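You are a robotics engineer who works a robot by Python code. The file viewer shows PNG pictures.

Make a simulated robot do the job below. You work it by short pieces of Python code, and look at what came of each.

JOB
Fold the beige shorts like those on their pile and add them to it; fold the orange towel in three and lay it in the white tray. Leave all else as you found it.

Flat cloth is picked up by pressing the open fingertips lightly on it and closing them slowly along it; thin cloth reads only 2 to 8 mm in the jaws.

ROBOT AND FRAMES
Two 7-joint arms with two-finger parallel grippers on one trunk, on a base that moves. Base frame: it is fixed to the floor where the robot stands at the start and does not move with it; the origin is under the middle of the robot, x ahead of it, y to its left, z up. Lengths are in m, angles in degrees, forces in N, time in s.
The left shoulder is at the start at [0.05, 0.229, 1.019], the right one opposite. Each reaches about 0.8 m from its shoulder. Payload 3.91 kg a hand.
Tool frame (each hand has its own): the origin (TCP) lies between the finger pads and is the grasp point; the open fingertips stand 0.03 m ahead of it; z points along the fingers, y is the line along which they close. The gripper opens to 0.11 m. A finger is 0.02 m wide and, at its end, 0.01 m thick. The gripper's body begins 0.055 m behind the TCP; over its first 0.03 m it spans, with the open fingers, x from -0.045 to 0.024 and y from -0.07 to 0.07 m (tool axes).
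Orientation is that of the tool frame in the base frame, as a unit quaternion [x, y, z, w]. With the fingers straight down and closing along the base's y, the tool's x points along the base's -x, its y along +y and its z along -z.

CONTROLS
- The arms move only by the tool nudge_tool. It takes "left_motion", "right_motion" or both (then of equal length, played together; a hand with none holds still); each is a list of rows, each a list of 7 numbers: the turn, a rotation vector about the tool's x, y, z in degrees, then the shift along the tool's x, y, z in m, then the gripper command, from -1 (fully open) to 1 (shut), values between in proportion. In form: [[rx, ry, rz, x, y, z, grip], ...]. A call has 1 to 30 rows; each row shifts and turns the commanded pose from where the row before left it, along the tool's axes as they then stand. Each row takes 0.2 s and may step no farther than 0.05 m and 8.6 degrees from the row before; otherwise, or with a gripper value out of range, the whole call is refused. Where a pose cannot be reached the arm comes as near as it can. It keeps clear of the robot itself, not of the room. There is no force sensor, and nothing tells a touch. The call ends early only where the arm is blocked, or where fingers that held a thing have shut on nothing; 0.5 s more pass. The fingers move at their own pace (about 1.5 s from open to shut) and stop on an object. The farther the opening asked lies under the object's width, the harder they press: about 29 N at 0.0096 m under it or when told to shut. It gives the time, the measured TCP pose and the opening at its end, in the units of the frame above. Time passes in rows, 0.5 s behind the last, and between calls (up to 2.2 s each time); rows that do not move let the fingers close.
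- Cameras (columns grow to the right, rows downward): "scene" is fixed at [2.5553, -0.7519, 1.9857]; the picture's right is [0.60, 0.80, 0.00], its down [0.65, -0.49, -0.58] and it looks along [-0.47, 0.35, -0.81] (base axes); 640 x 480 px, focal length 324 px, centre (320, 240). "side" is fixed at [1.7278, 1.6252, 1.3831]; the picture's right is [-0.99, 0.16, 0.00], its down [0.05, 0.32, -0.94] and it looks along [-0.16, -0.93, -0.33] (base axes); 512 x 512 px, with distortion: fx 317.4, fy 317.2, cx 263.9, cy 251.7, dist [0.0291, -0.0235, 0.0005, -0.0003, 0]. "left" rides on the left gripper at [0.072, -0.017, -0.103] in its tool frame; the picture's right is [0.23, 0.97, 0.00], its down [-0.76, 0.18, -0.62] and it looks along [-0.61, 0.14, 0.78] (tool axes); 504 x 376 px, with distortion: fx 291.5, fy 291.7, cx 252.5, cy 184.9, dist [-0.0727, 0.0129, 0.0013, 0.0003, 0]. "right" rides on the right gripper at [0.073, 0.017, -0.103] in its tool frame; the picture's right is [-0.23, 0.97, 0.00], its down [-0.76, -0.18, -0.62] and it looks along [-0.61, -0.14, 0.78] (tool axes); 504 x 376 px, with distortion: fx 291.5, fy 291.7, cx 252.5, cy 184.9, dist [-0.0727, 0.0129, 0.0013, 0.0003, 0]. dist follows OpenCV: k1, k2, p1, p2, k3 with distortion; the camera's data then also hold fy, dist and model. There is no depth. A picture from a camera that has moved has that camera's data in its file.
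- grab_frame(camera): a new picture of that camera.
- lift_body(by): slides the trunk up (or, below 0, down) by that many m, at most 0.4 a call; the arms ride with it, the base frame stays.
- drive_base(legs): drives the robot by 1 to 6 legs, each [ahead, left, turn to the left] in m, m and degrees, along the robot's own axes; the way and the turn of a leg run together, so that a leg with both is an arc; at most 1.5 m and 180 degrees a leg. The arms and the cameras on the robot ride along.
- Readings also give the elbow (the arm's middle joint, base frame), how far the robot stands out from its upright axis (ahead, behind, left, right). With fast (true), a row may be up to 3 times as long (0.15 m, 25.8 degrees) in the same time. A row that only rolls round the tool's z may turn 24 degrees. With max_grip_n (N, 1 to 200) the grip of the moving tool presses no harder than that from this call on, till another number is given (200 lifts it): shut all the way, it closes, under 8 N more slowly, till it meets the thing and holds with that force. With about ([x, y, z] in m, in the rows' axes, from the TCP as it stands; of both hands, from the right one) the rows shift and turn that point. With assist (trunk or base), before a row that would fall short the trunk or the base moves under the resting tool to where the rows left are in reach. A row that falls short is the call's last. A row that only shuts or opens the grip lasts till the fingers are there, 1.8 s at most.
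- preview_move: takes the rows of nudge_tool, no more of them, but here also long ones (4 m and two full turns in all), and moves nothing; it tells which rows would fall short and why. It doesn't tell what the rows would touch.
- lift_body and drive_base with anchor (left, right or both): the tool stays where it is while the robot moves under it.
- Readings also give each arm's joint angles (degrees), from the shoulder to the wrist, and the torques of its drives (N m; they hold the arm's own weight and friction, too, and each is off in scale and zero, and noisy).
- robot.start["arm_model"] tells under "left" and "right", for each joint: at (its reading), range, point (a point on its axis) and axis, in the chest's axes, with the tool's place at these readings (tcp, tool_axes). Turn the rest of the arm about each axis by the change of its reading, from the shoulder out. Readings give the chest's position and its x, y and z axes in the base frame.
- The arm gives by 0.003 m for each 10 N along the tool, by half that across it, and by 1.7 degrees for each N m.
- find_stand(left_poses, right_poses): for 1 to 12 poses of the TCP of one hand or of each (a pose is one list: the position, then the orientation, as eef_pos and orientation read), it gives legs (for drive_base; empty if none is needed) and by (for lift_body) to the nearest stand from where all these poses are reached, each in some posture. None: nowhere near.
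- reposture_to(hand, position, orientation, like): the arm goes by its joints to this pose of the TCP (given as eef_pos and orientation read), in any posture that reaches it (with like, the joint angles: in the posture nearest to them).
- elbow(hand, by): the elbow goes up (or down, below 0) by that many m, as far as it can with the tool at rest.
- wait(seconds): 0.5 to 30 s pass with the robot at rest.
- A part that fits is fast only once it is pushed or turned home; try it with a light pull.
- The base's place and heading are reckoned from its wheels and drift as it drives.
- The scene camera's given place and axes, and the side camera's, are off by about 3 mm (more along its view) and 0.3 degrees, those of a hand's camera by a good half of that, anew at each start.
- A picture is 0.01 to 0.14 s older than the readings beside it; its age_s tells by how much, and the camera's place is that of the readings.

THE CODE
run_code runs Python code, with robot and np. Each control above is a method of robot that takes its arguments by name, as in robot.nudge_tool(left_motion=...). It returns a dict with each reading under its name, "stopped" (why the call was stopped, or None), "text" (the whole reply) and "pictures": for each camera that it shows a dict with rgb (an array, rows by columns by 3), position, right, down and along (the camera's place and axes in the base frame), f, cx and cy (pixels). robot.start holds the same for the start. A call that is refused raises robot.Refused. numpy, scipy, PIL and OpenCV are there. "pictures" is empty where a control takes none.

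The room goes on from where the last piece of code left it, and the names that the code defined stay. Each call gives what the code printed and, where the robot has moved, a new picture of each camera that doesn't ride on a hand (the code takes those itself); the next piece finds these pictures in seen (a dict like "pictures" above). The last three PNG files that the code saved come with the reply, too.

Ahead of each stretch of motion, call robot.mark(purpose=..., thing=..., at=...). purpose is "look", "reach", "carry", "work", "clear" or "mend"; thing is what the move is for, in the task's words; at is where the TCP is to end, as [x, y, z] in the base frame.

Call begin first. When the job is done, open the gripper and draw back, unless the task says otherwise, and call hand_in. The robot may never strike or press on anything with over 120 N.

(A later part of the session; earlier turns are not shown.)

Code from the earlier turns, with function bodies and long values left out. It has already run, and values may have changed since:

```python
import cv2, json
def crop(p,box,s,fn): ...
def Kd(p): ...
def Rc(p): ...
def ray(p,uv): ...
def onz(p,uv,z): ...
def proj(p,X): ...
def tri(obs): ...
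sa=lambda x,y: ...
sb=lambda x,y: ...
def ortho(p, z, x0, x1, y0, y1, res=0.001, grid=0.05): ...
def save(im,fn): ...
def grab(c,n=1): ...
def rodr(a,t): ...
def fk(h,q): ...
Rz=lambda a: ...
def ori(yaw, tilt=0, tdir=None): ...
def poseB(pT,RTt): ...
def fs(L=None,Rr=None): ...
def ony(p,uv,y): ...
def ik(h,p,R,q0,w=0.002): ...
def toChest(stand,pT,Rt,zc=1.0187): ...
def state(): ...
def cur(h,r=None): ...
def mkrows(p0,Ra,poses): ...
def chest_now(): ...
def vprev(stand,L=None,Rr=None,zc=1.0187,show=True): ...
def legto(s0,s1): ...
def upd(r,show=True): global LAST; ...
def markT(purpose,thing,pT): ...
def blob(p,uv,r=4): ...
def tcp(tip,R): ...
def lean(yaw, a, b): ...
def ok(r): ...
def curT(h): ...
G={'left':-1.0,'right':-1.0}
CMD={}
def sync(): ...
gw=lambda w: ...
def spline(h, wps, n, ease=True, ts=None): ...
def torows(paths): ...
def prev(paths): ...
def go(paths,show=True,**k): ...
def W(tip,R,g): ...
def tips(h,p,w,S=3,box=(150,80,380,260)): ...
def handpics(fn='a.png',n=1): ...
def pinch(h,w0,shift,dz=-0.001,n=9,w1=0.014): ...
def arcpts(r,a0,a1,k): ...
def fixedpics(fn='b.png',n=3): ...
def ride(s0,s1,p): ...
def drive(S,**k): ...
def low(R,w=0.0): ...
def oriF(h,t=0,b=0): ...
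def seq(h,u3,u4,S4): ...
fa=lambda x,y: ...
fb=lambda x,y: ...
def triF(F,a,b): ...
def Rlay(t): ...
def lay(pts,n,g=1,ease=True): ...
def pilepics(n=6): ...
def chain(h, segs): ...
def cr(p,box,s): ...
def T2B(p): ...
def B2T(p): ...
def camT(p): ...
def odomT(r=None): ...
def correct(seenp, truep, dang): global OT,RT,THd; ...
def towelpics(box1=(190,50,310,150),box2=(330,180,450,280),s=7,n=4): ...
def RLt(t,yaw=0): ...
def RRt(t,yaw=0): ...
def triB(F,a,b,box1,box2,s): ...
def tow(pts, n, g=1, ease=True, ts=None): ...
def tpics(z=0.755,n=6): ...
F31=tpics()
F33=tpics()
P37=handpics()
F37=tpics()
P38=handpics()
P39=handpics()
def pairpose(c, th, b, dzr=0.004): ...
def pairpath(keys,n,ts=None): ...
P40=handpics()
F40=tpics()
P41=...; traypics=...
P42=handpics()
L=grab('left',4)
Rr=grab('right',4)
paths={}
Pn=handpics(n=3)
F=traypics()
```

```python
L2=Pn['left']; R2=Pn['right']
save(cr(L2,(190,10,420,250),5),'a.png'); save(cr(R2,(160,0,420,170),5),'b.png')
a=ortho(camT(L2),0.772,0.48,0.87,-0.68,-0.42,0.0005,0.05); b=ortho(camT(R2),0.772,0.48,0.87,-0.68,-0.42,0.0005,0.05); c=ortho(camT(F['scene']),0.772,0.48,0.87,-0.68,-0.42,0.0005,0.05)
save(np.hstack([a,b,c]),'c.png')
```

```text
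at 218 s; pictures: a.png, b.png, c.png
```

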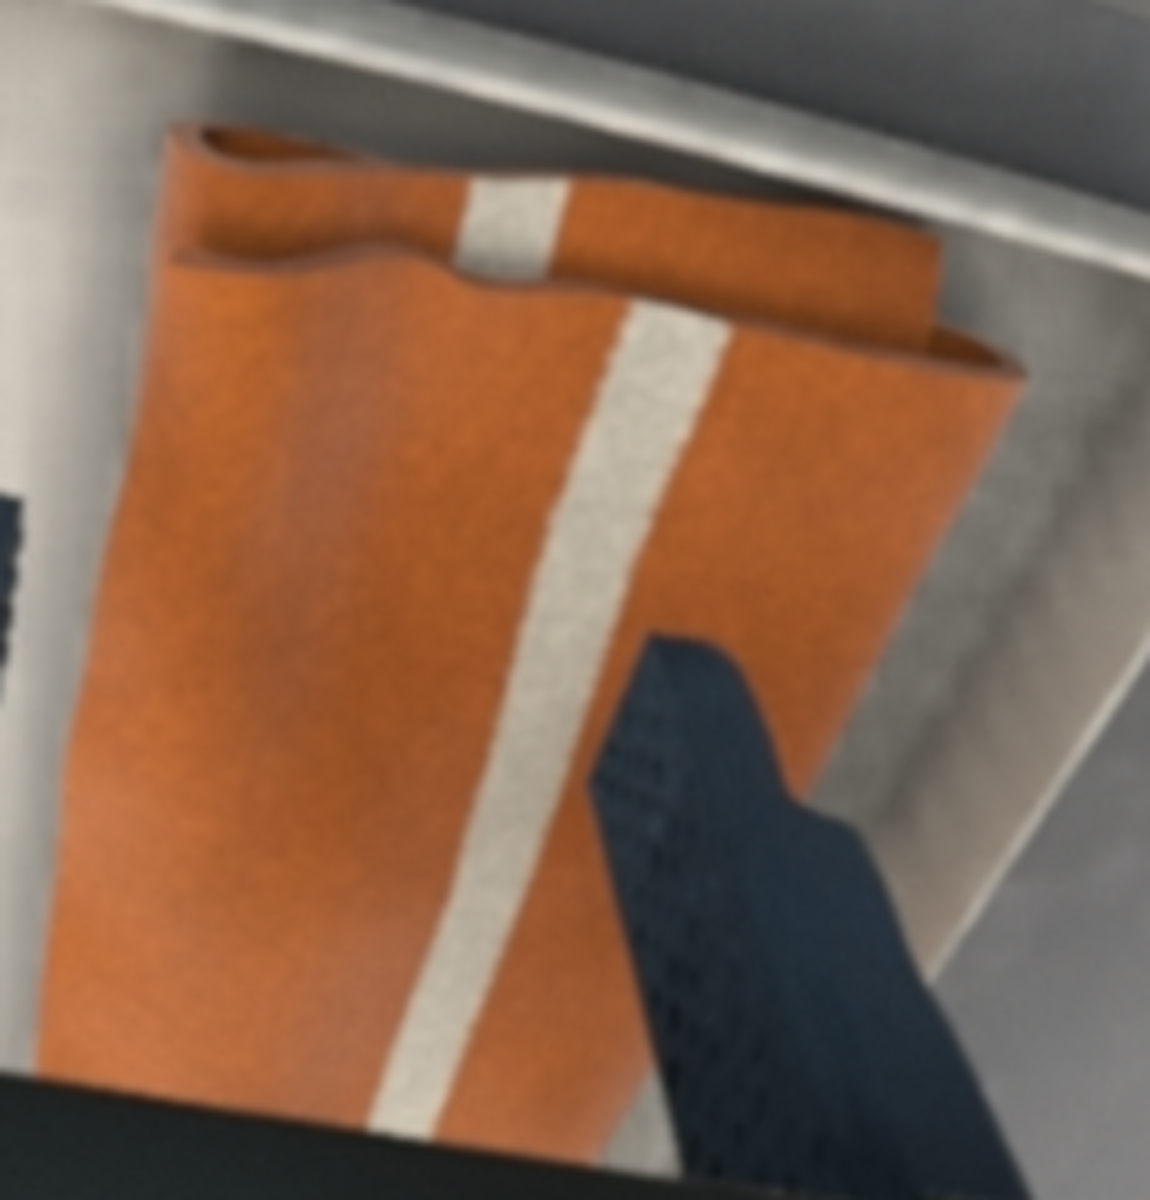

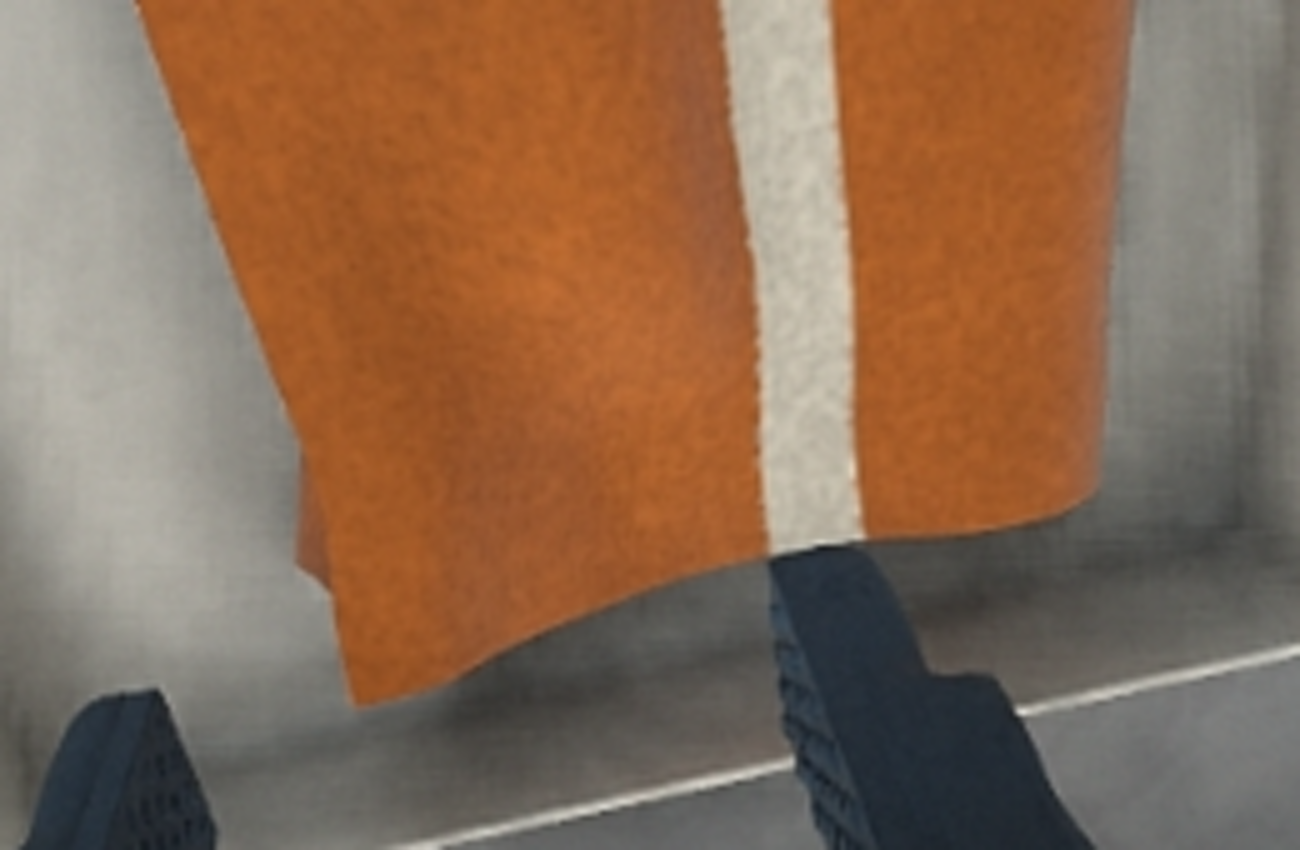

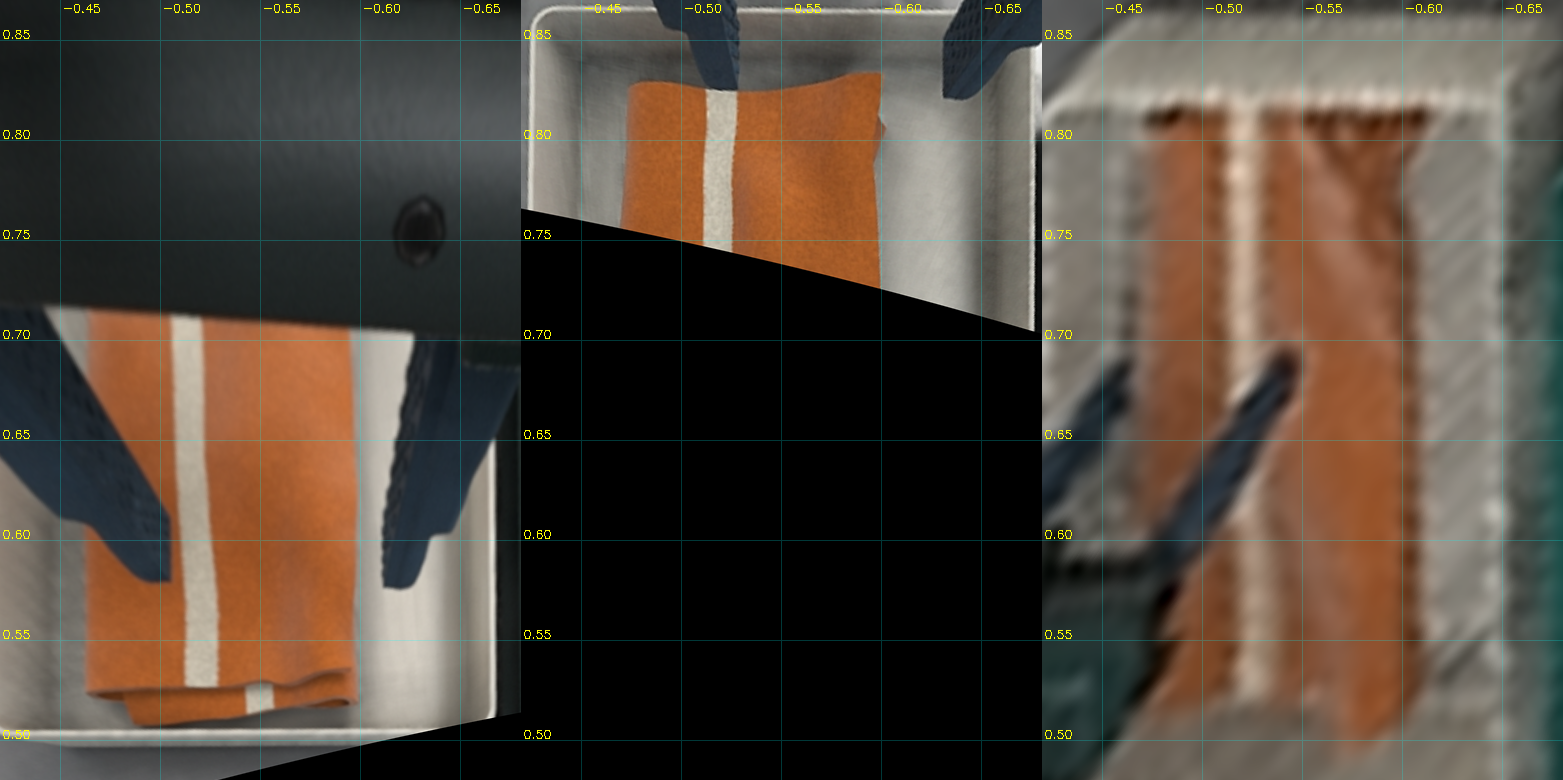

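```python
def ispic(x): return isinstance(x,dict) and 'rgb' in x
for k,v in list(globals().items()):
    if ispic(v): print(k,'pic',v['rgb'].shape,np.round(v['position'],3))
    elif isinstance(v,dict) and v and any(ispic(x) for x in v.values()): print(k,{kk:np.round(x['position'],3).tolist() for kk,x in v.items() if ispic(x)})
S0=robot.start['pictures']['scene']
save(np.hstack([ortho(camT(S0),0.752,0.45,1.15,-0.70,0.30,0.001,0.05)]),'a.png')
save(np.hstack([cr(F['scene'],(175,110,245,160),12),cr(F['side'],(315,215,385,265),12)]),'b.png')
```

```text
seen {'scene': [2.555, -0.752, 1.986], 'side': [1.728, 1.625, 1.383]}
P {'scene': [2.555, -0.752, 1.986], 'side': [1.728, 1.625, 1.383], 'left': [0.341, 0.171, 1.095], 'right': [0.309, -0.155, 1.056]}
P0 {'scene': [2.555, -0.752, 1.986], 'side': [1.728, 1.625, 1.383], 'left': [0.341, 0.171, 1.095], 'right': [0.309, -0.155, 1.056]}
pT pic (512, 512, 3) [2.186 0.921 1.383]
P1 {'left': [0.481, 0.523, 1.094], 'right': [0.246, 0.293, 1.056]}
P2 {'left': [1.397, 0.86, 1.095], 'right': [1.197, 0.6, 1.056]}
P3 {'left': [1.302, 0.716, 0.916], 'right': [1.376, 0.314, 0.899]}
P4 {'left': [1.304, 0.694, 0.853], 'right': [1.372, 0.283, 0.838]}
P5 {'left': [1.302, 0.694, 0.85], 'right': [1.37, 0.282, 0.836]}
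P6 {'left': [1.282, 0.686, 0.85], 'right': [1.354, 0.277, 0.836]}
P7 {'left': [1.197, 0.632, 1.043], 'right': [1.341, 0.264, 0.9]}
F7 {'scene': [2.555, -0.752, 1.986], 'side': [1.728, 1.625, 1.383]}
R2 pic (376, 504, 3) [ 0.841 -0.274  0.991]
P8 {'left': [0.894, 0.537, 1.043], 'right': [1.088, 0.194, 0.899]}
F8 {'scene': [2.555, -0.752, 1.986], 'side': [1.728, 1.625, 1.383]}
P9 {'left': [0.813, 0.508, 0.864], 'right': [1.07, 0.168, 0.857]}
F9 {'scene': [2.555, -0.752, 1.986], 'side': [1.728, 1.625, 1.383]}
P10 {'left': [1.036, 0.574, 1.08], 'right': [1.165, 0.209, 0.944]}
F10 {'scene': [2.555, -0.752, 1.986], 'side': [1.728, 1.625, 1.383]}
P11 {'left': [0.816, 0.512, 0.866], 'right': [1.066, 0.166, 0.857]}
F11 {'scene': [2.555, -0.752, 1.986], 'side': [1.728, 1.625, 1.383]}
P12 {'left': [0.861, 0.545, 1.038], 'right': [0.969, 0.233, 1.036]}
F12 {'scene': [2.555, -0.752, 1.986], 'side': [1.728, 1.625, 1.383]}
P13 {'left': [0.85, 0.439, 0.889], 'right': [0.963, 0.26, 0.898]}
F13 {'scene': [2.555, -0.752, 1.986], 'side': [1.728, 1.625, 1.383]}
P14 {'left': [1.175, 0.364, 1.013], 'right': [0.994, 0.245, 1.014]}
F14 {'scene': [2.555, -0.752, 1.986], 'side': [1.728, 1.625, 1.383]}
P15 {'left': [1.182, 0.347, 0.886], 'right': [1.003, 0.25, 0.889]}
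P16 {'left': [1.183, 0.347, 0.886], 'right': [1.005, 0.251, 0.891]}
F16 {'scene': [2.555, -0.752, 1.986], 'side': [1.728, 1.625, 1.383]}
P17 {'left': [1.18, 0.354, 0.982], 'right': [1.002, 0.257, 0.987]}
F17 {'scene': [2.555, -0.752, 1.986], 'side': [1.728, 1.625, 1.383]}
P18 {'left': [1.19, 0.327, 1.144], 'right': [1.011, 0.236, 1.166]}
F18 {'scene': [2.555, -0.752, 1.986], 'side': [1.728, 1.625, 1.383]}
P19 {'left': [0.804, 0.296, 1.144], 'right': [0.623, 0.208, 1.166]}
F19 {'scene': [2.555, -0.752, 1.986], 'side': [1.728, 1.625, 1.383]}
P20 {'left': [0.774, 0.374, 0.996], 'right': [0.59, 0.29, 1.026]}
F20 {'scene': [2.555, -0.752, 1.986], 'side': [1.728, 1.625, 1.383]}
P21 {'left': [0.728, 0.511, 0.854], 'right': [0.543, 0.432, 0.887]}
F21 {'scene': [2.555, -0.752, 1.986], 'side': [1.728, 1.625, 1.383]}
P22 {'left': [0.721, 0.531, 1.019], 'right': [0.542, 0.439, 1.036]}
F22 {'scene': [2.555, -0.752, 1.986], 'side': [1.728, 1.625, 1.383]}
Fs {'scene': [2.555, -0.752, 1.986], 'side': [1.728, 1.625, 1.383]}
pS pic (480, 640, 3) [ 2.133 -1.595  1.986]
P23 {'left': [0.432, 0.174, 1.019], 'right': [0.54, 0.006, 1.036]}
F23 {'scene': [2.555, -0.752, 1.986], 'side': [1.728, 1.625, 1.383]}
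P24 {'left': [0.651, 0.177, 0.988], 'right': [0.803, 0.038, 0.983]}
P25 {'left': [0.65, 0.177, 0.988], 'right': [0.816, 0.021, 0.887]}
P26 {'left': [0.651, 0.177, 0.988], 'right': [0.783, -0.002, 1.065]}
F26 {'scene': [2.555, -0.752, 1.986], 'side': [1.728, 1.625, 1.383]}
P27 {'left': [0.69, 0.056, 0.884], 'right': [0.783, -0.002, 1.065]}
P28 {'left': [0.722, 0.055, 0.829], 'right': [0.788, -0.012, 1.044]}
P29 {'left': [0.564, 0.03, 1.301], 'right': [0.642, -0.075, 1.388]}
F29 {'scene': [2.555, -0.752, 1.986], 'side': [1.728, 1.625, 1.383]}
P30 {'left': [0.873, -0.885, 1.301], 'right': [0.937, -0.998, 1.388]}
F30 {'scene': [2.555, -0.752, 1.986], 'side': [1.728, 1.625, 1.383]}
P31 {'left': [0.692, -0.872, 1.022], 'right': [0.842, -0.963, 1.037]}
F31 {'scene': [2.555, -0.752, 1.986], 'side': [1.728, 1.625, 1.383]}
P32 {'left': [0.787, -0.835, 0.844], 'right': [0.975, -0.917, 0.896]}
F32 {'scene': [2.555, -0.752, 1.986], 'side': [1.728, 1.625, 1.383]}
P33 {'left': [0.986, -0.637, 0.959], 'right': [1.144, -0.914, 0.976]}
F33 {'scene': [2.555, -0.752, 1.986], 'side': [1.728, 1.625, 1.383]}
P34 {'left': [0.987, -0.627, 0.959], 'right': [1.144, -0.914, 0.976]}
F34 {'scene': [2.555, -0.752, 1.986], 'side': [1.728, 1.625, 1.383]}
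Fs2 {'scene': [2.555, -0.752, 1.986], 'side': [1.728, 1.625, 1.383]}
P35 {'left': [1.002, -0.596, 0.883], 'right': [1.134, -0.88, 0.908]}
F35 {'scene': [2.555, -0.752, 1.986], 'side': [1.728, 1.625, 1.383]}
P36 {'left': [0.726, -0.696, 0.879], 'right': [0.856, -0.977, 0.917]}
F36 {'scene': [2.555, -0.752, 1.986], 'side': [1.728, 1.625, 1.383]}
P37 {'left': [0.745, -0.687, 0.961], 'right': [0.87, -0.912, 0.97]}
F37 {'scene': [2.555, -0.752, 1.986], 'side': [1.728, 1.625, 1.383]}
P38 {'left': [0.762, -0.683, 0.888], 'right': [0.877, -0.899, 0.895]}
P39 {'left': [0.783, -0.676, 0.888], 'right': [0.897, -0.891, 0.896]}
F39 {'scene': [2.555, -0.752, 1.986], 'side': [1.728, 1.625, 1.383]}
P40 {'left': [0.867, -0.952, 1.048], 'right': [1.11, -0.988, 1.065]}
F40 {'scene': [2.555, -0.752, 1.986], 'side': [1.728, 1.625, 1.383]}
Fq {'scene': [2.555, -0.752, 1.986], 'side': [1.728, 1.625, 1.383]}
P41 {'left': [0.611, -0.329, 1.048], 'right': [0.829, -0.217, 1.065]}
F41 {'scene': [2.555, -0.752, 1.986], 'side': [1.728, 1.625, 1.383]}
P42 {'left': [0.618, -0.369, 0.901], 'right': [0.835, -0.26, 0.908]}
F42 {'scene': [2.555, -0.752, 1.986], 'side': [1.728, 1.625, 1.383]}
L pic (376, 504, 3) [ 0.626 -0.394  0.899]
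Rr pic (376, 504, 3) [ 0.844 -0.284  0.906]
Pn {'left': [0.622, -0.384, 0.984], 'right': [0.841, -0.274, 0.991]}
F {'scene': [2.555, -0.752, 1.986], 'side': [1.728, 1.625, 1.383]}
L2 pic (376, 504, 3) [ 0.622 -0.384  0.984]
at 218 s; pictures: a.png, b.png
```

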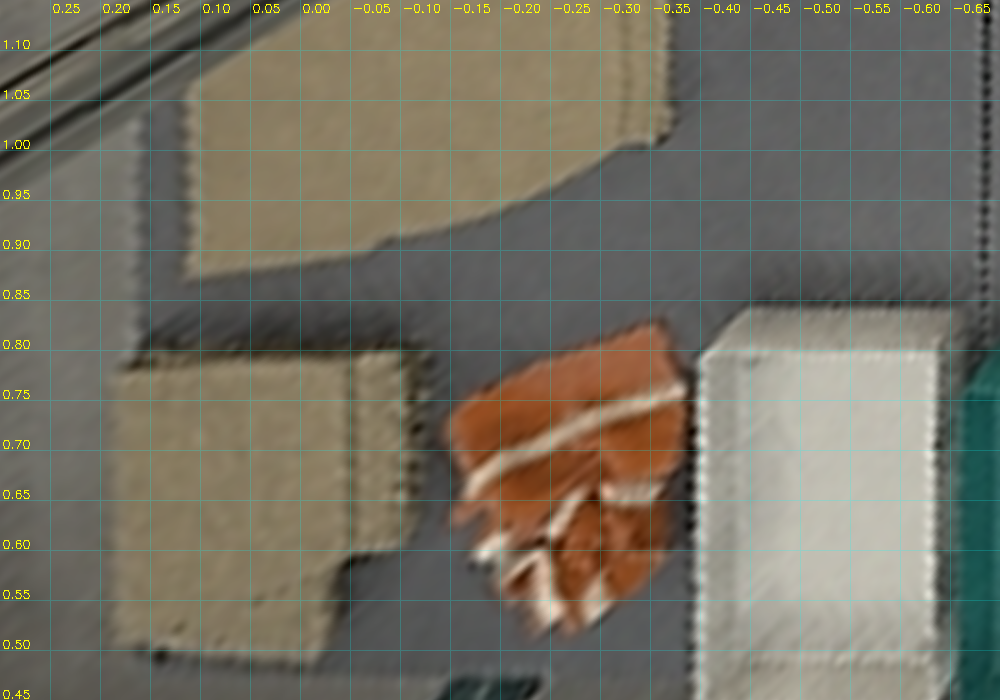

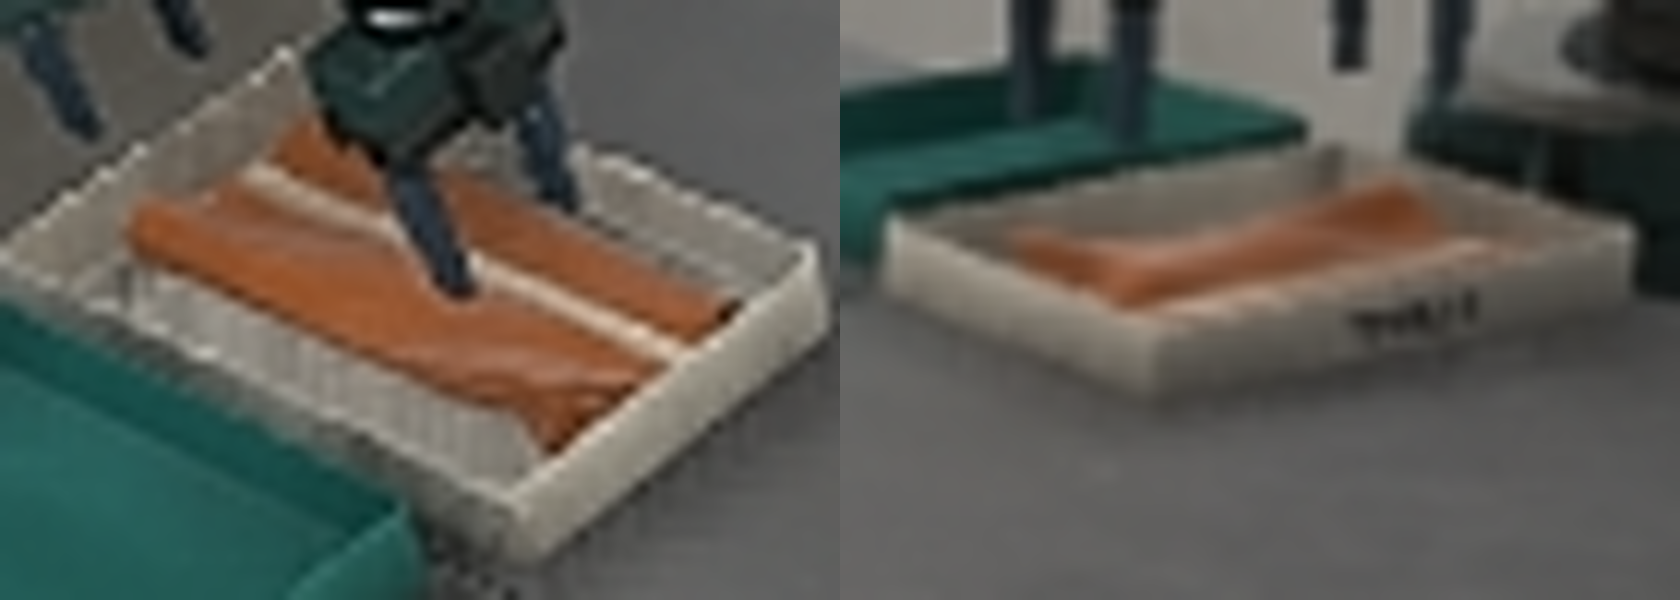

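```python
ims=[]
for Fx in [F31,F33,F37,F40]:
    ims.append(ortho(camT(Fx['scene']),0.757,0.42,1.10,-1.55,-0.95,0.0015,0.05))
save(np.hstack(ims),'a.png')
save(cv2.resize(np.vstack([np.hstack([Px['left']['rgb'],Px['right']['rgb']]) for Px in [P37,P38,P39]]),None,fx=1.4,fy=1.4,interpolation=cv2.INTER_CUBIC),'b.png')
save(cv2.resize(np.vstack([np.hstack([Px['left']['rgb'],Px['right']['rgb']]) for Px in [P40,P41,P42]]),None,fx=1.4,fy=1.4,interpolation=cv2.INTER_CUBIC),'c.png')
# roll heights
def T(p): return camT(p)
print('near X corner',tri([(T(L2),(190+172/5,10+135/5)),(T(F['scene']),(175+135/12,110+215/12)),(T(F['side']),(315+(1400-840)/12,215+185/12))]))
print('near X corner 2 hand views',tri([(T(L2),(190+172/5,10+135/5)),(T(L),(200+215/5,50+160/5))]))
print('top near corner',tri([(T(L2),(190+178/5,10+255/5)),(T(L),(200+220/5,50+370/5))]))
print('far top corner',tri([(T(R2),(160+355/5,705/5)),(T(F['side']),(315+(1015-840)/12,215+232/12))]))
print('near Y corner',tri([(T(L2),(190+1025/5,10+375/5)),(T(L),(200+1372/5,50+470/5))]))
print('near stripe top',tri([(T(L2),(190+632/5,10+300/5)),(T(L),(200+862/5,50+385/5))]))
print('near mid corner',tri([(T(L2),(190+940/5,10+235/5)),(T(L),(200+1270/5,50+295/5))]))
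print('near mid stripe',tri([(T(L2),(190+470/5,10+178/5)),(T(L),(200+640/5,50+226/5))]))
print('far X low corner',tri([(T(R2),(160+297/5,562/5)),(T(Rr),(150+355/4,668/4))]))
```

```text
near X corner (array([ 0.52112501, -0.5995081 ,  0.78753866]), [0.0047, 0.0045, 0.0049])
near X corner 2 hand views (array([ 0.52300754, -0.5975861 ,  0.75799427]), [0.0002, 0.0002])
top near corner (array([ 0.53279829, -0.59537949,  0.78231653]), [0.0008, 0.0008])
far top corner (array([ 0.81721435, -0.59660531,  0.80572119]), [0.0019, 0.0019])
near Y corner (array([ 0.52466058, -0.46040971,  0.76821475]), [0.0001, 0.0001])
near stripe top (array([ 0.52867102, -0.52646352,  0.76682806]), [0.0001, 0.0001])
near mid corner (array([ 0.51011434, -0.48066892,  0.76052045]), [0.0006, 0.0006])
near mid stripe (array([ 0.51885521, -0.55464432,  0.76163972]), [0.0005, 0.0005])
far X low corner (array([ 0.80798317, -0.60074094,  0.7677302 ]), [0.0016, 0.0016])
at 218 s; pictures: a.png, b.png, c.png
```

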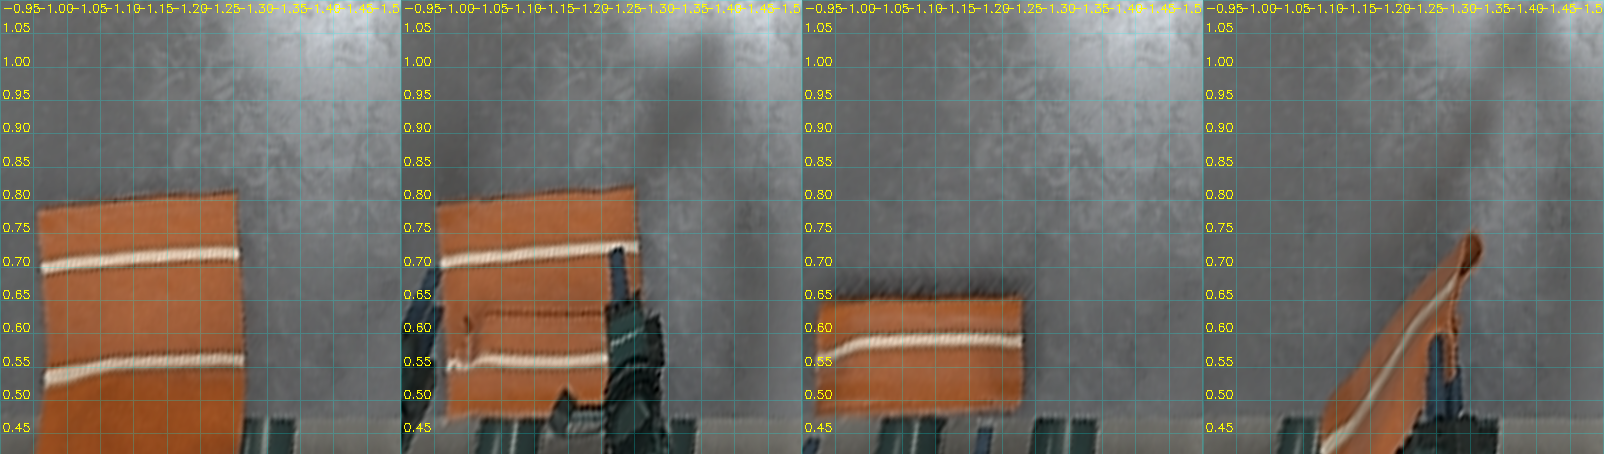

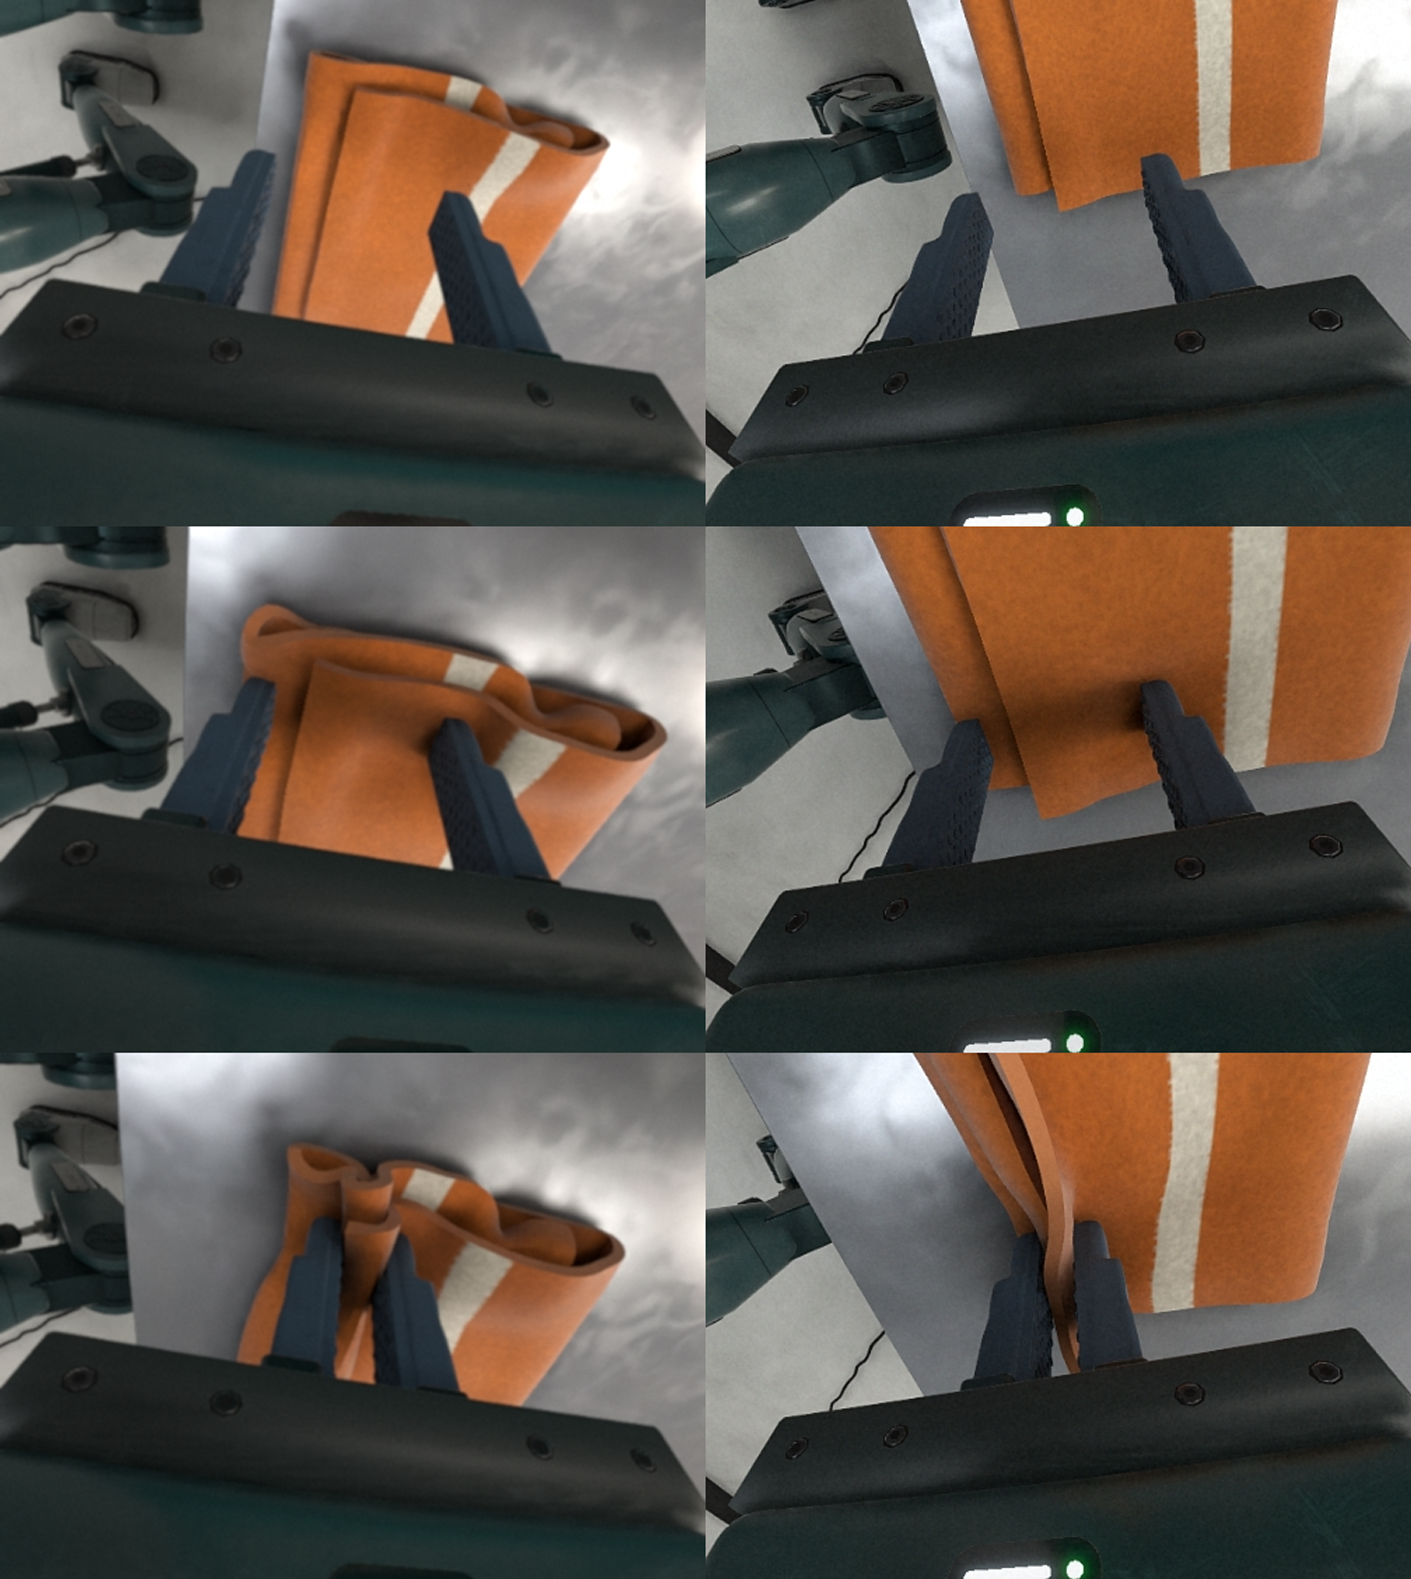

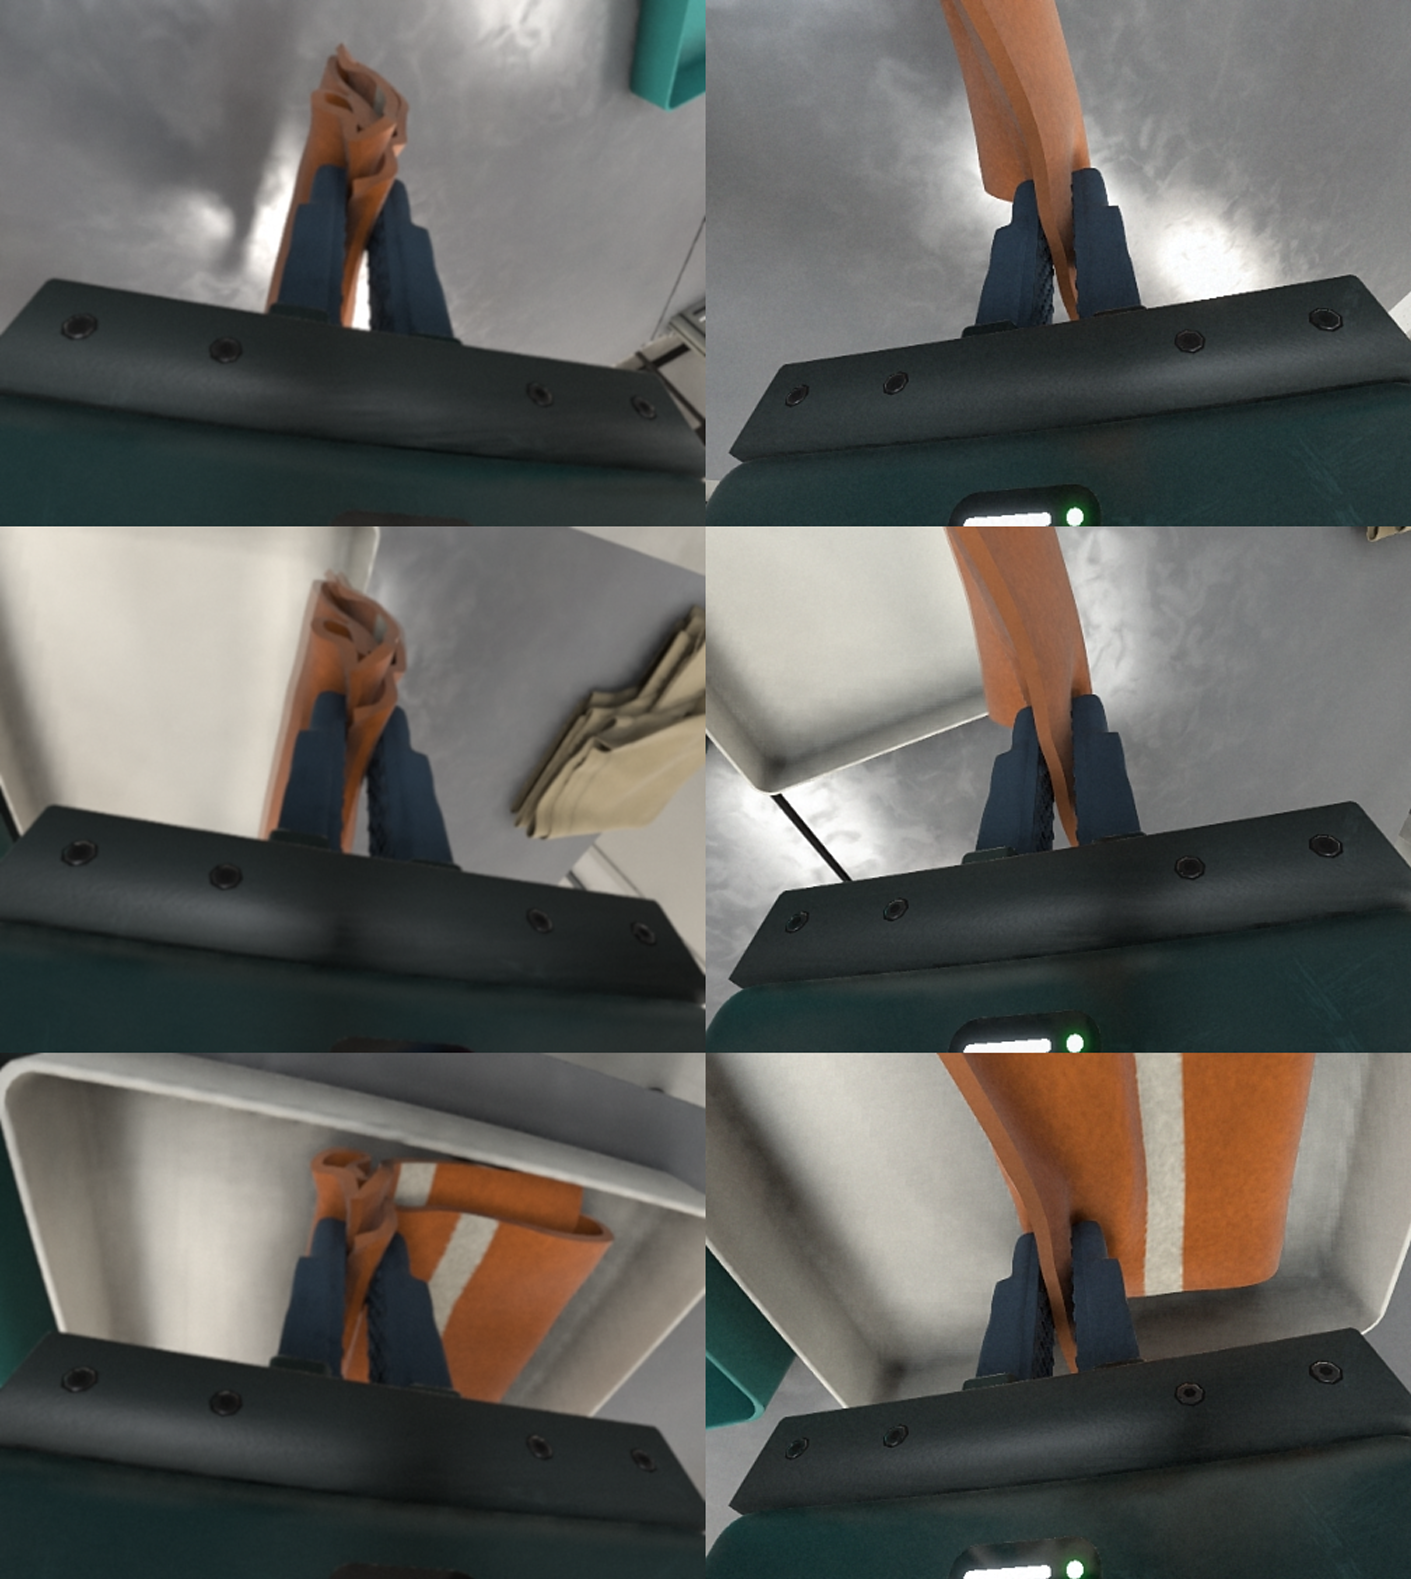

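```python
print('lip end',onz(camT(L),(200+515/5,50+190/5),0.759),'innerC',onz(camT(L),(200+370/5,50+205/5),0.765))
Rg=lean(0,0,-1)
UT={'left':0.553,'right':0.777}; ZT={'left':0.768,'right':0.772}
paths={}
for h in ('left','right'):
    paths[h]=spline(h,[W([UT[h],-0.583,ZT[h]+0.04],Rg,gw(0.056)),W([UT[h],-0.583,ZT[h]],Rg,gw(0.056))],7)
prev(paths)
markT('mend','orange towel',paths['right'][-1][0])
r=go(paths)
P43=handpics(n=2); F43=traypics()
```

```text
lip end [ 0.51937061 -0.56779237  0.759     ] innerC [ 0.52187187 -0.58309918  0.765     ]
preview: every row is in reach
t 220.1 stopped None chest z 1.0184
  left tip [ 0.5534 -0.5841  0.7681] err mm [ 0.4 -1.1  0.1] rot 0.1 w 0.0563 q [89.8, -8.1, -95.6, 72.9, 92.3, -83.8, 45.4] tau [13.36, -1.19, 6.28, 0.05, -0.02, -0.09, 0.07]
  right tip [ 0.7767 -0.5826  0.772 ] err mm [-0.2  0.4  0. ] rot 0.4 w 0.0564 q [85.7, 30.7, -86.6, 56.9, -94.1, 89.9, -118.1] tau [15.54, 0.37, 4.91, 0.5, 0.03, -0.13, -0.06]
at 220 s; pictures: scene, side, a.png, b.png
```

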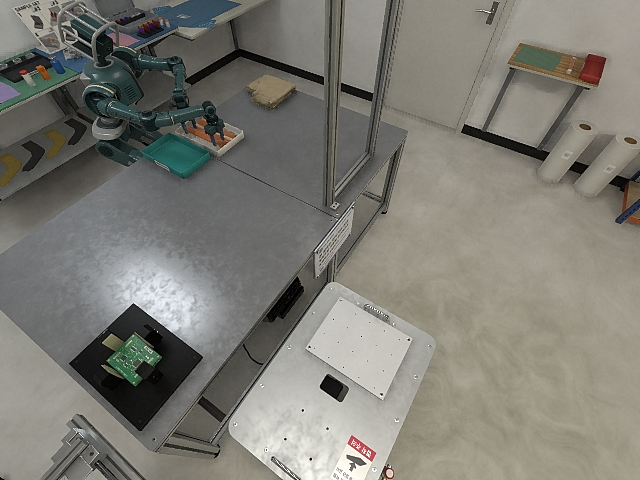

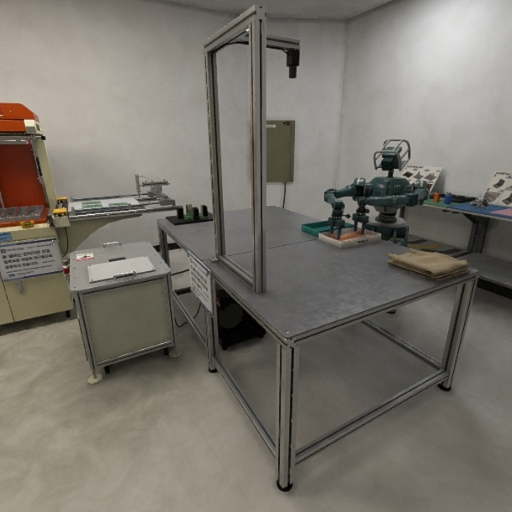

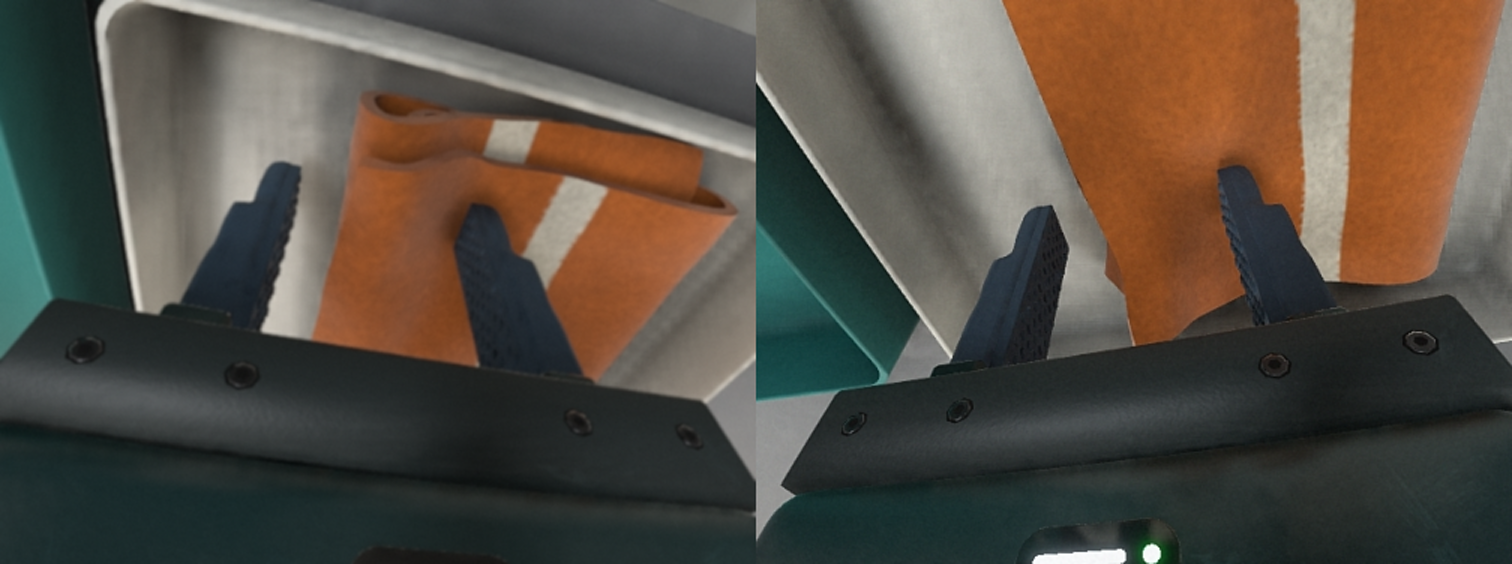

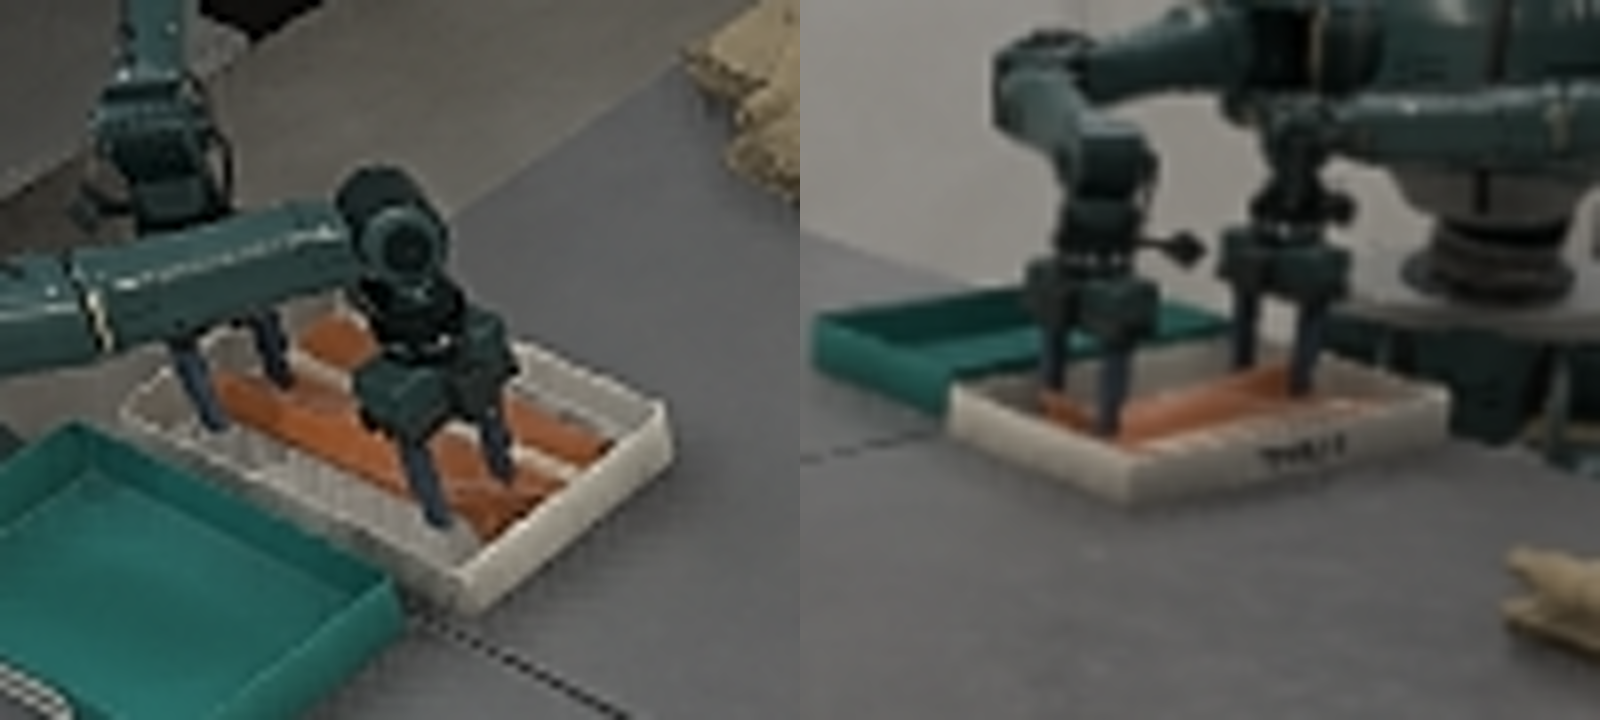

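```python
paths={}
for h,dz in (('left',-0.001),('right',-0.002)):
    p,R=CMD[h]; out=[]; w0=0.056
    for w in np.linspace(0.051,0.014,8):
        out.append((p+[0,(w0-w)/2,dz],R,gw(w)))
    out+=[(p+[0,0.0225,dz],R,1.0),(p+[0,0.023,dz],R,1.0),(p+[0,0.023,dz+0.001],R,1.0)]
    paths[h]=out
markT('mend','orange towel',paths['right'][-1][0])
r=go(paths)
P44=handpics(n=3); save(np.hstack([cr(P44['left'],(180,40,380,240),4),cr(P44['right'],(150,40,350,240),4)]),'b.png')
```

```text
t 222.8 stopped None chest z 1.0202
  left tip [ 0.5531 -0.5609  0.7679] err mm [-0.1 -0.8 -0.1] rot 0.5 w 0.01 q [90.1, -4.9, -96.3, 74.3, 92.4, -82.9, 43.7] tau [12.5, 0.03, 5.05, 0.43, 0.22, -0.25, 0.0]
  right tip [ 0.7763 -0.5596  0.7716] err mm [-0.7  0.4  0.6] rot 0.1 w 0.0089 q [85.7, 25.8, -86.7, 51.1, -94.3, 89.6, -119.2] tau [16.39, 0.02, 4.21, 0.31, 0.19, -0.03, -0.07]
at 223 s; pictures: scene, side, a.png, b.png
```

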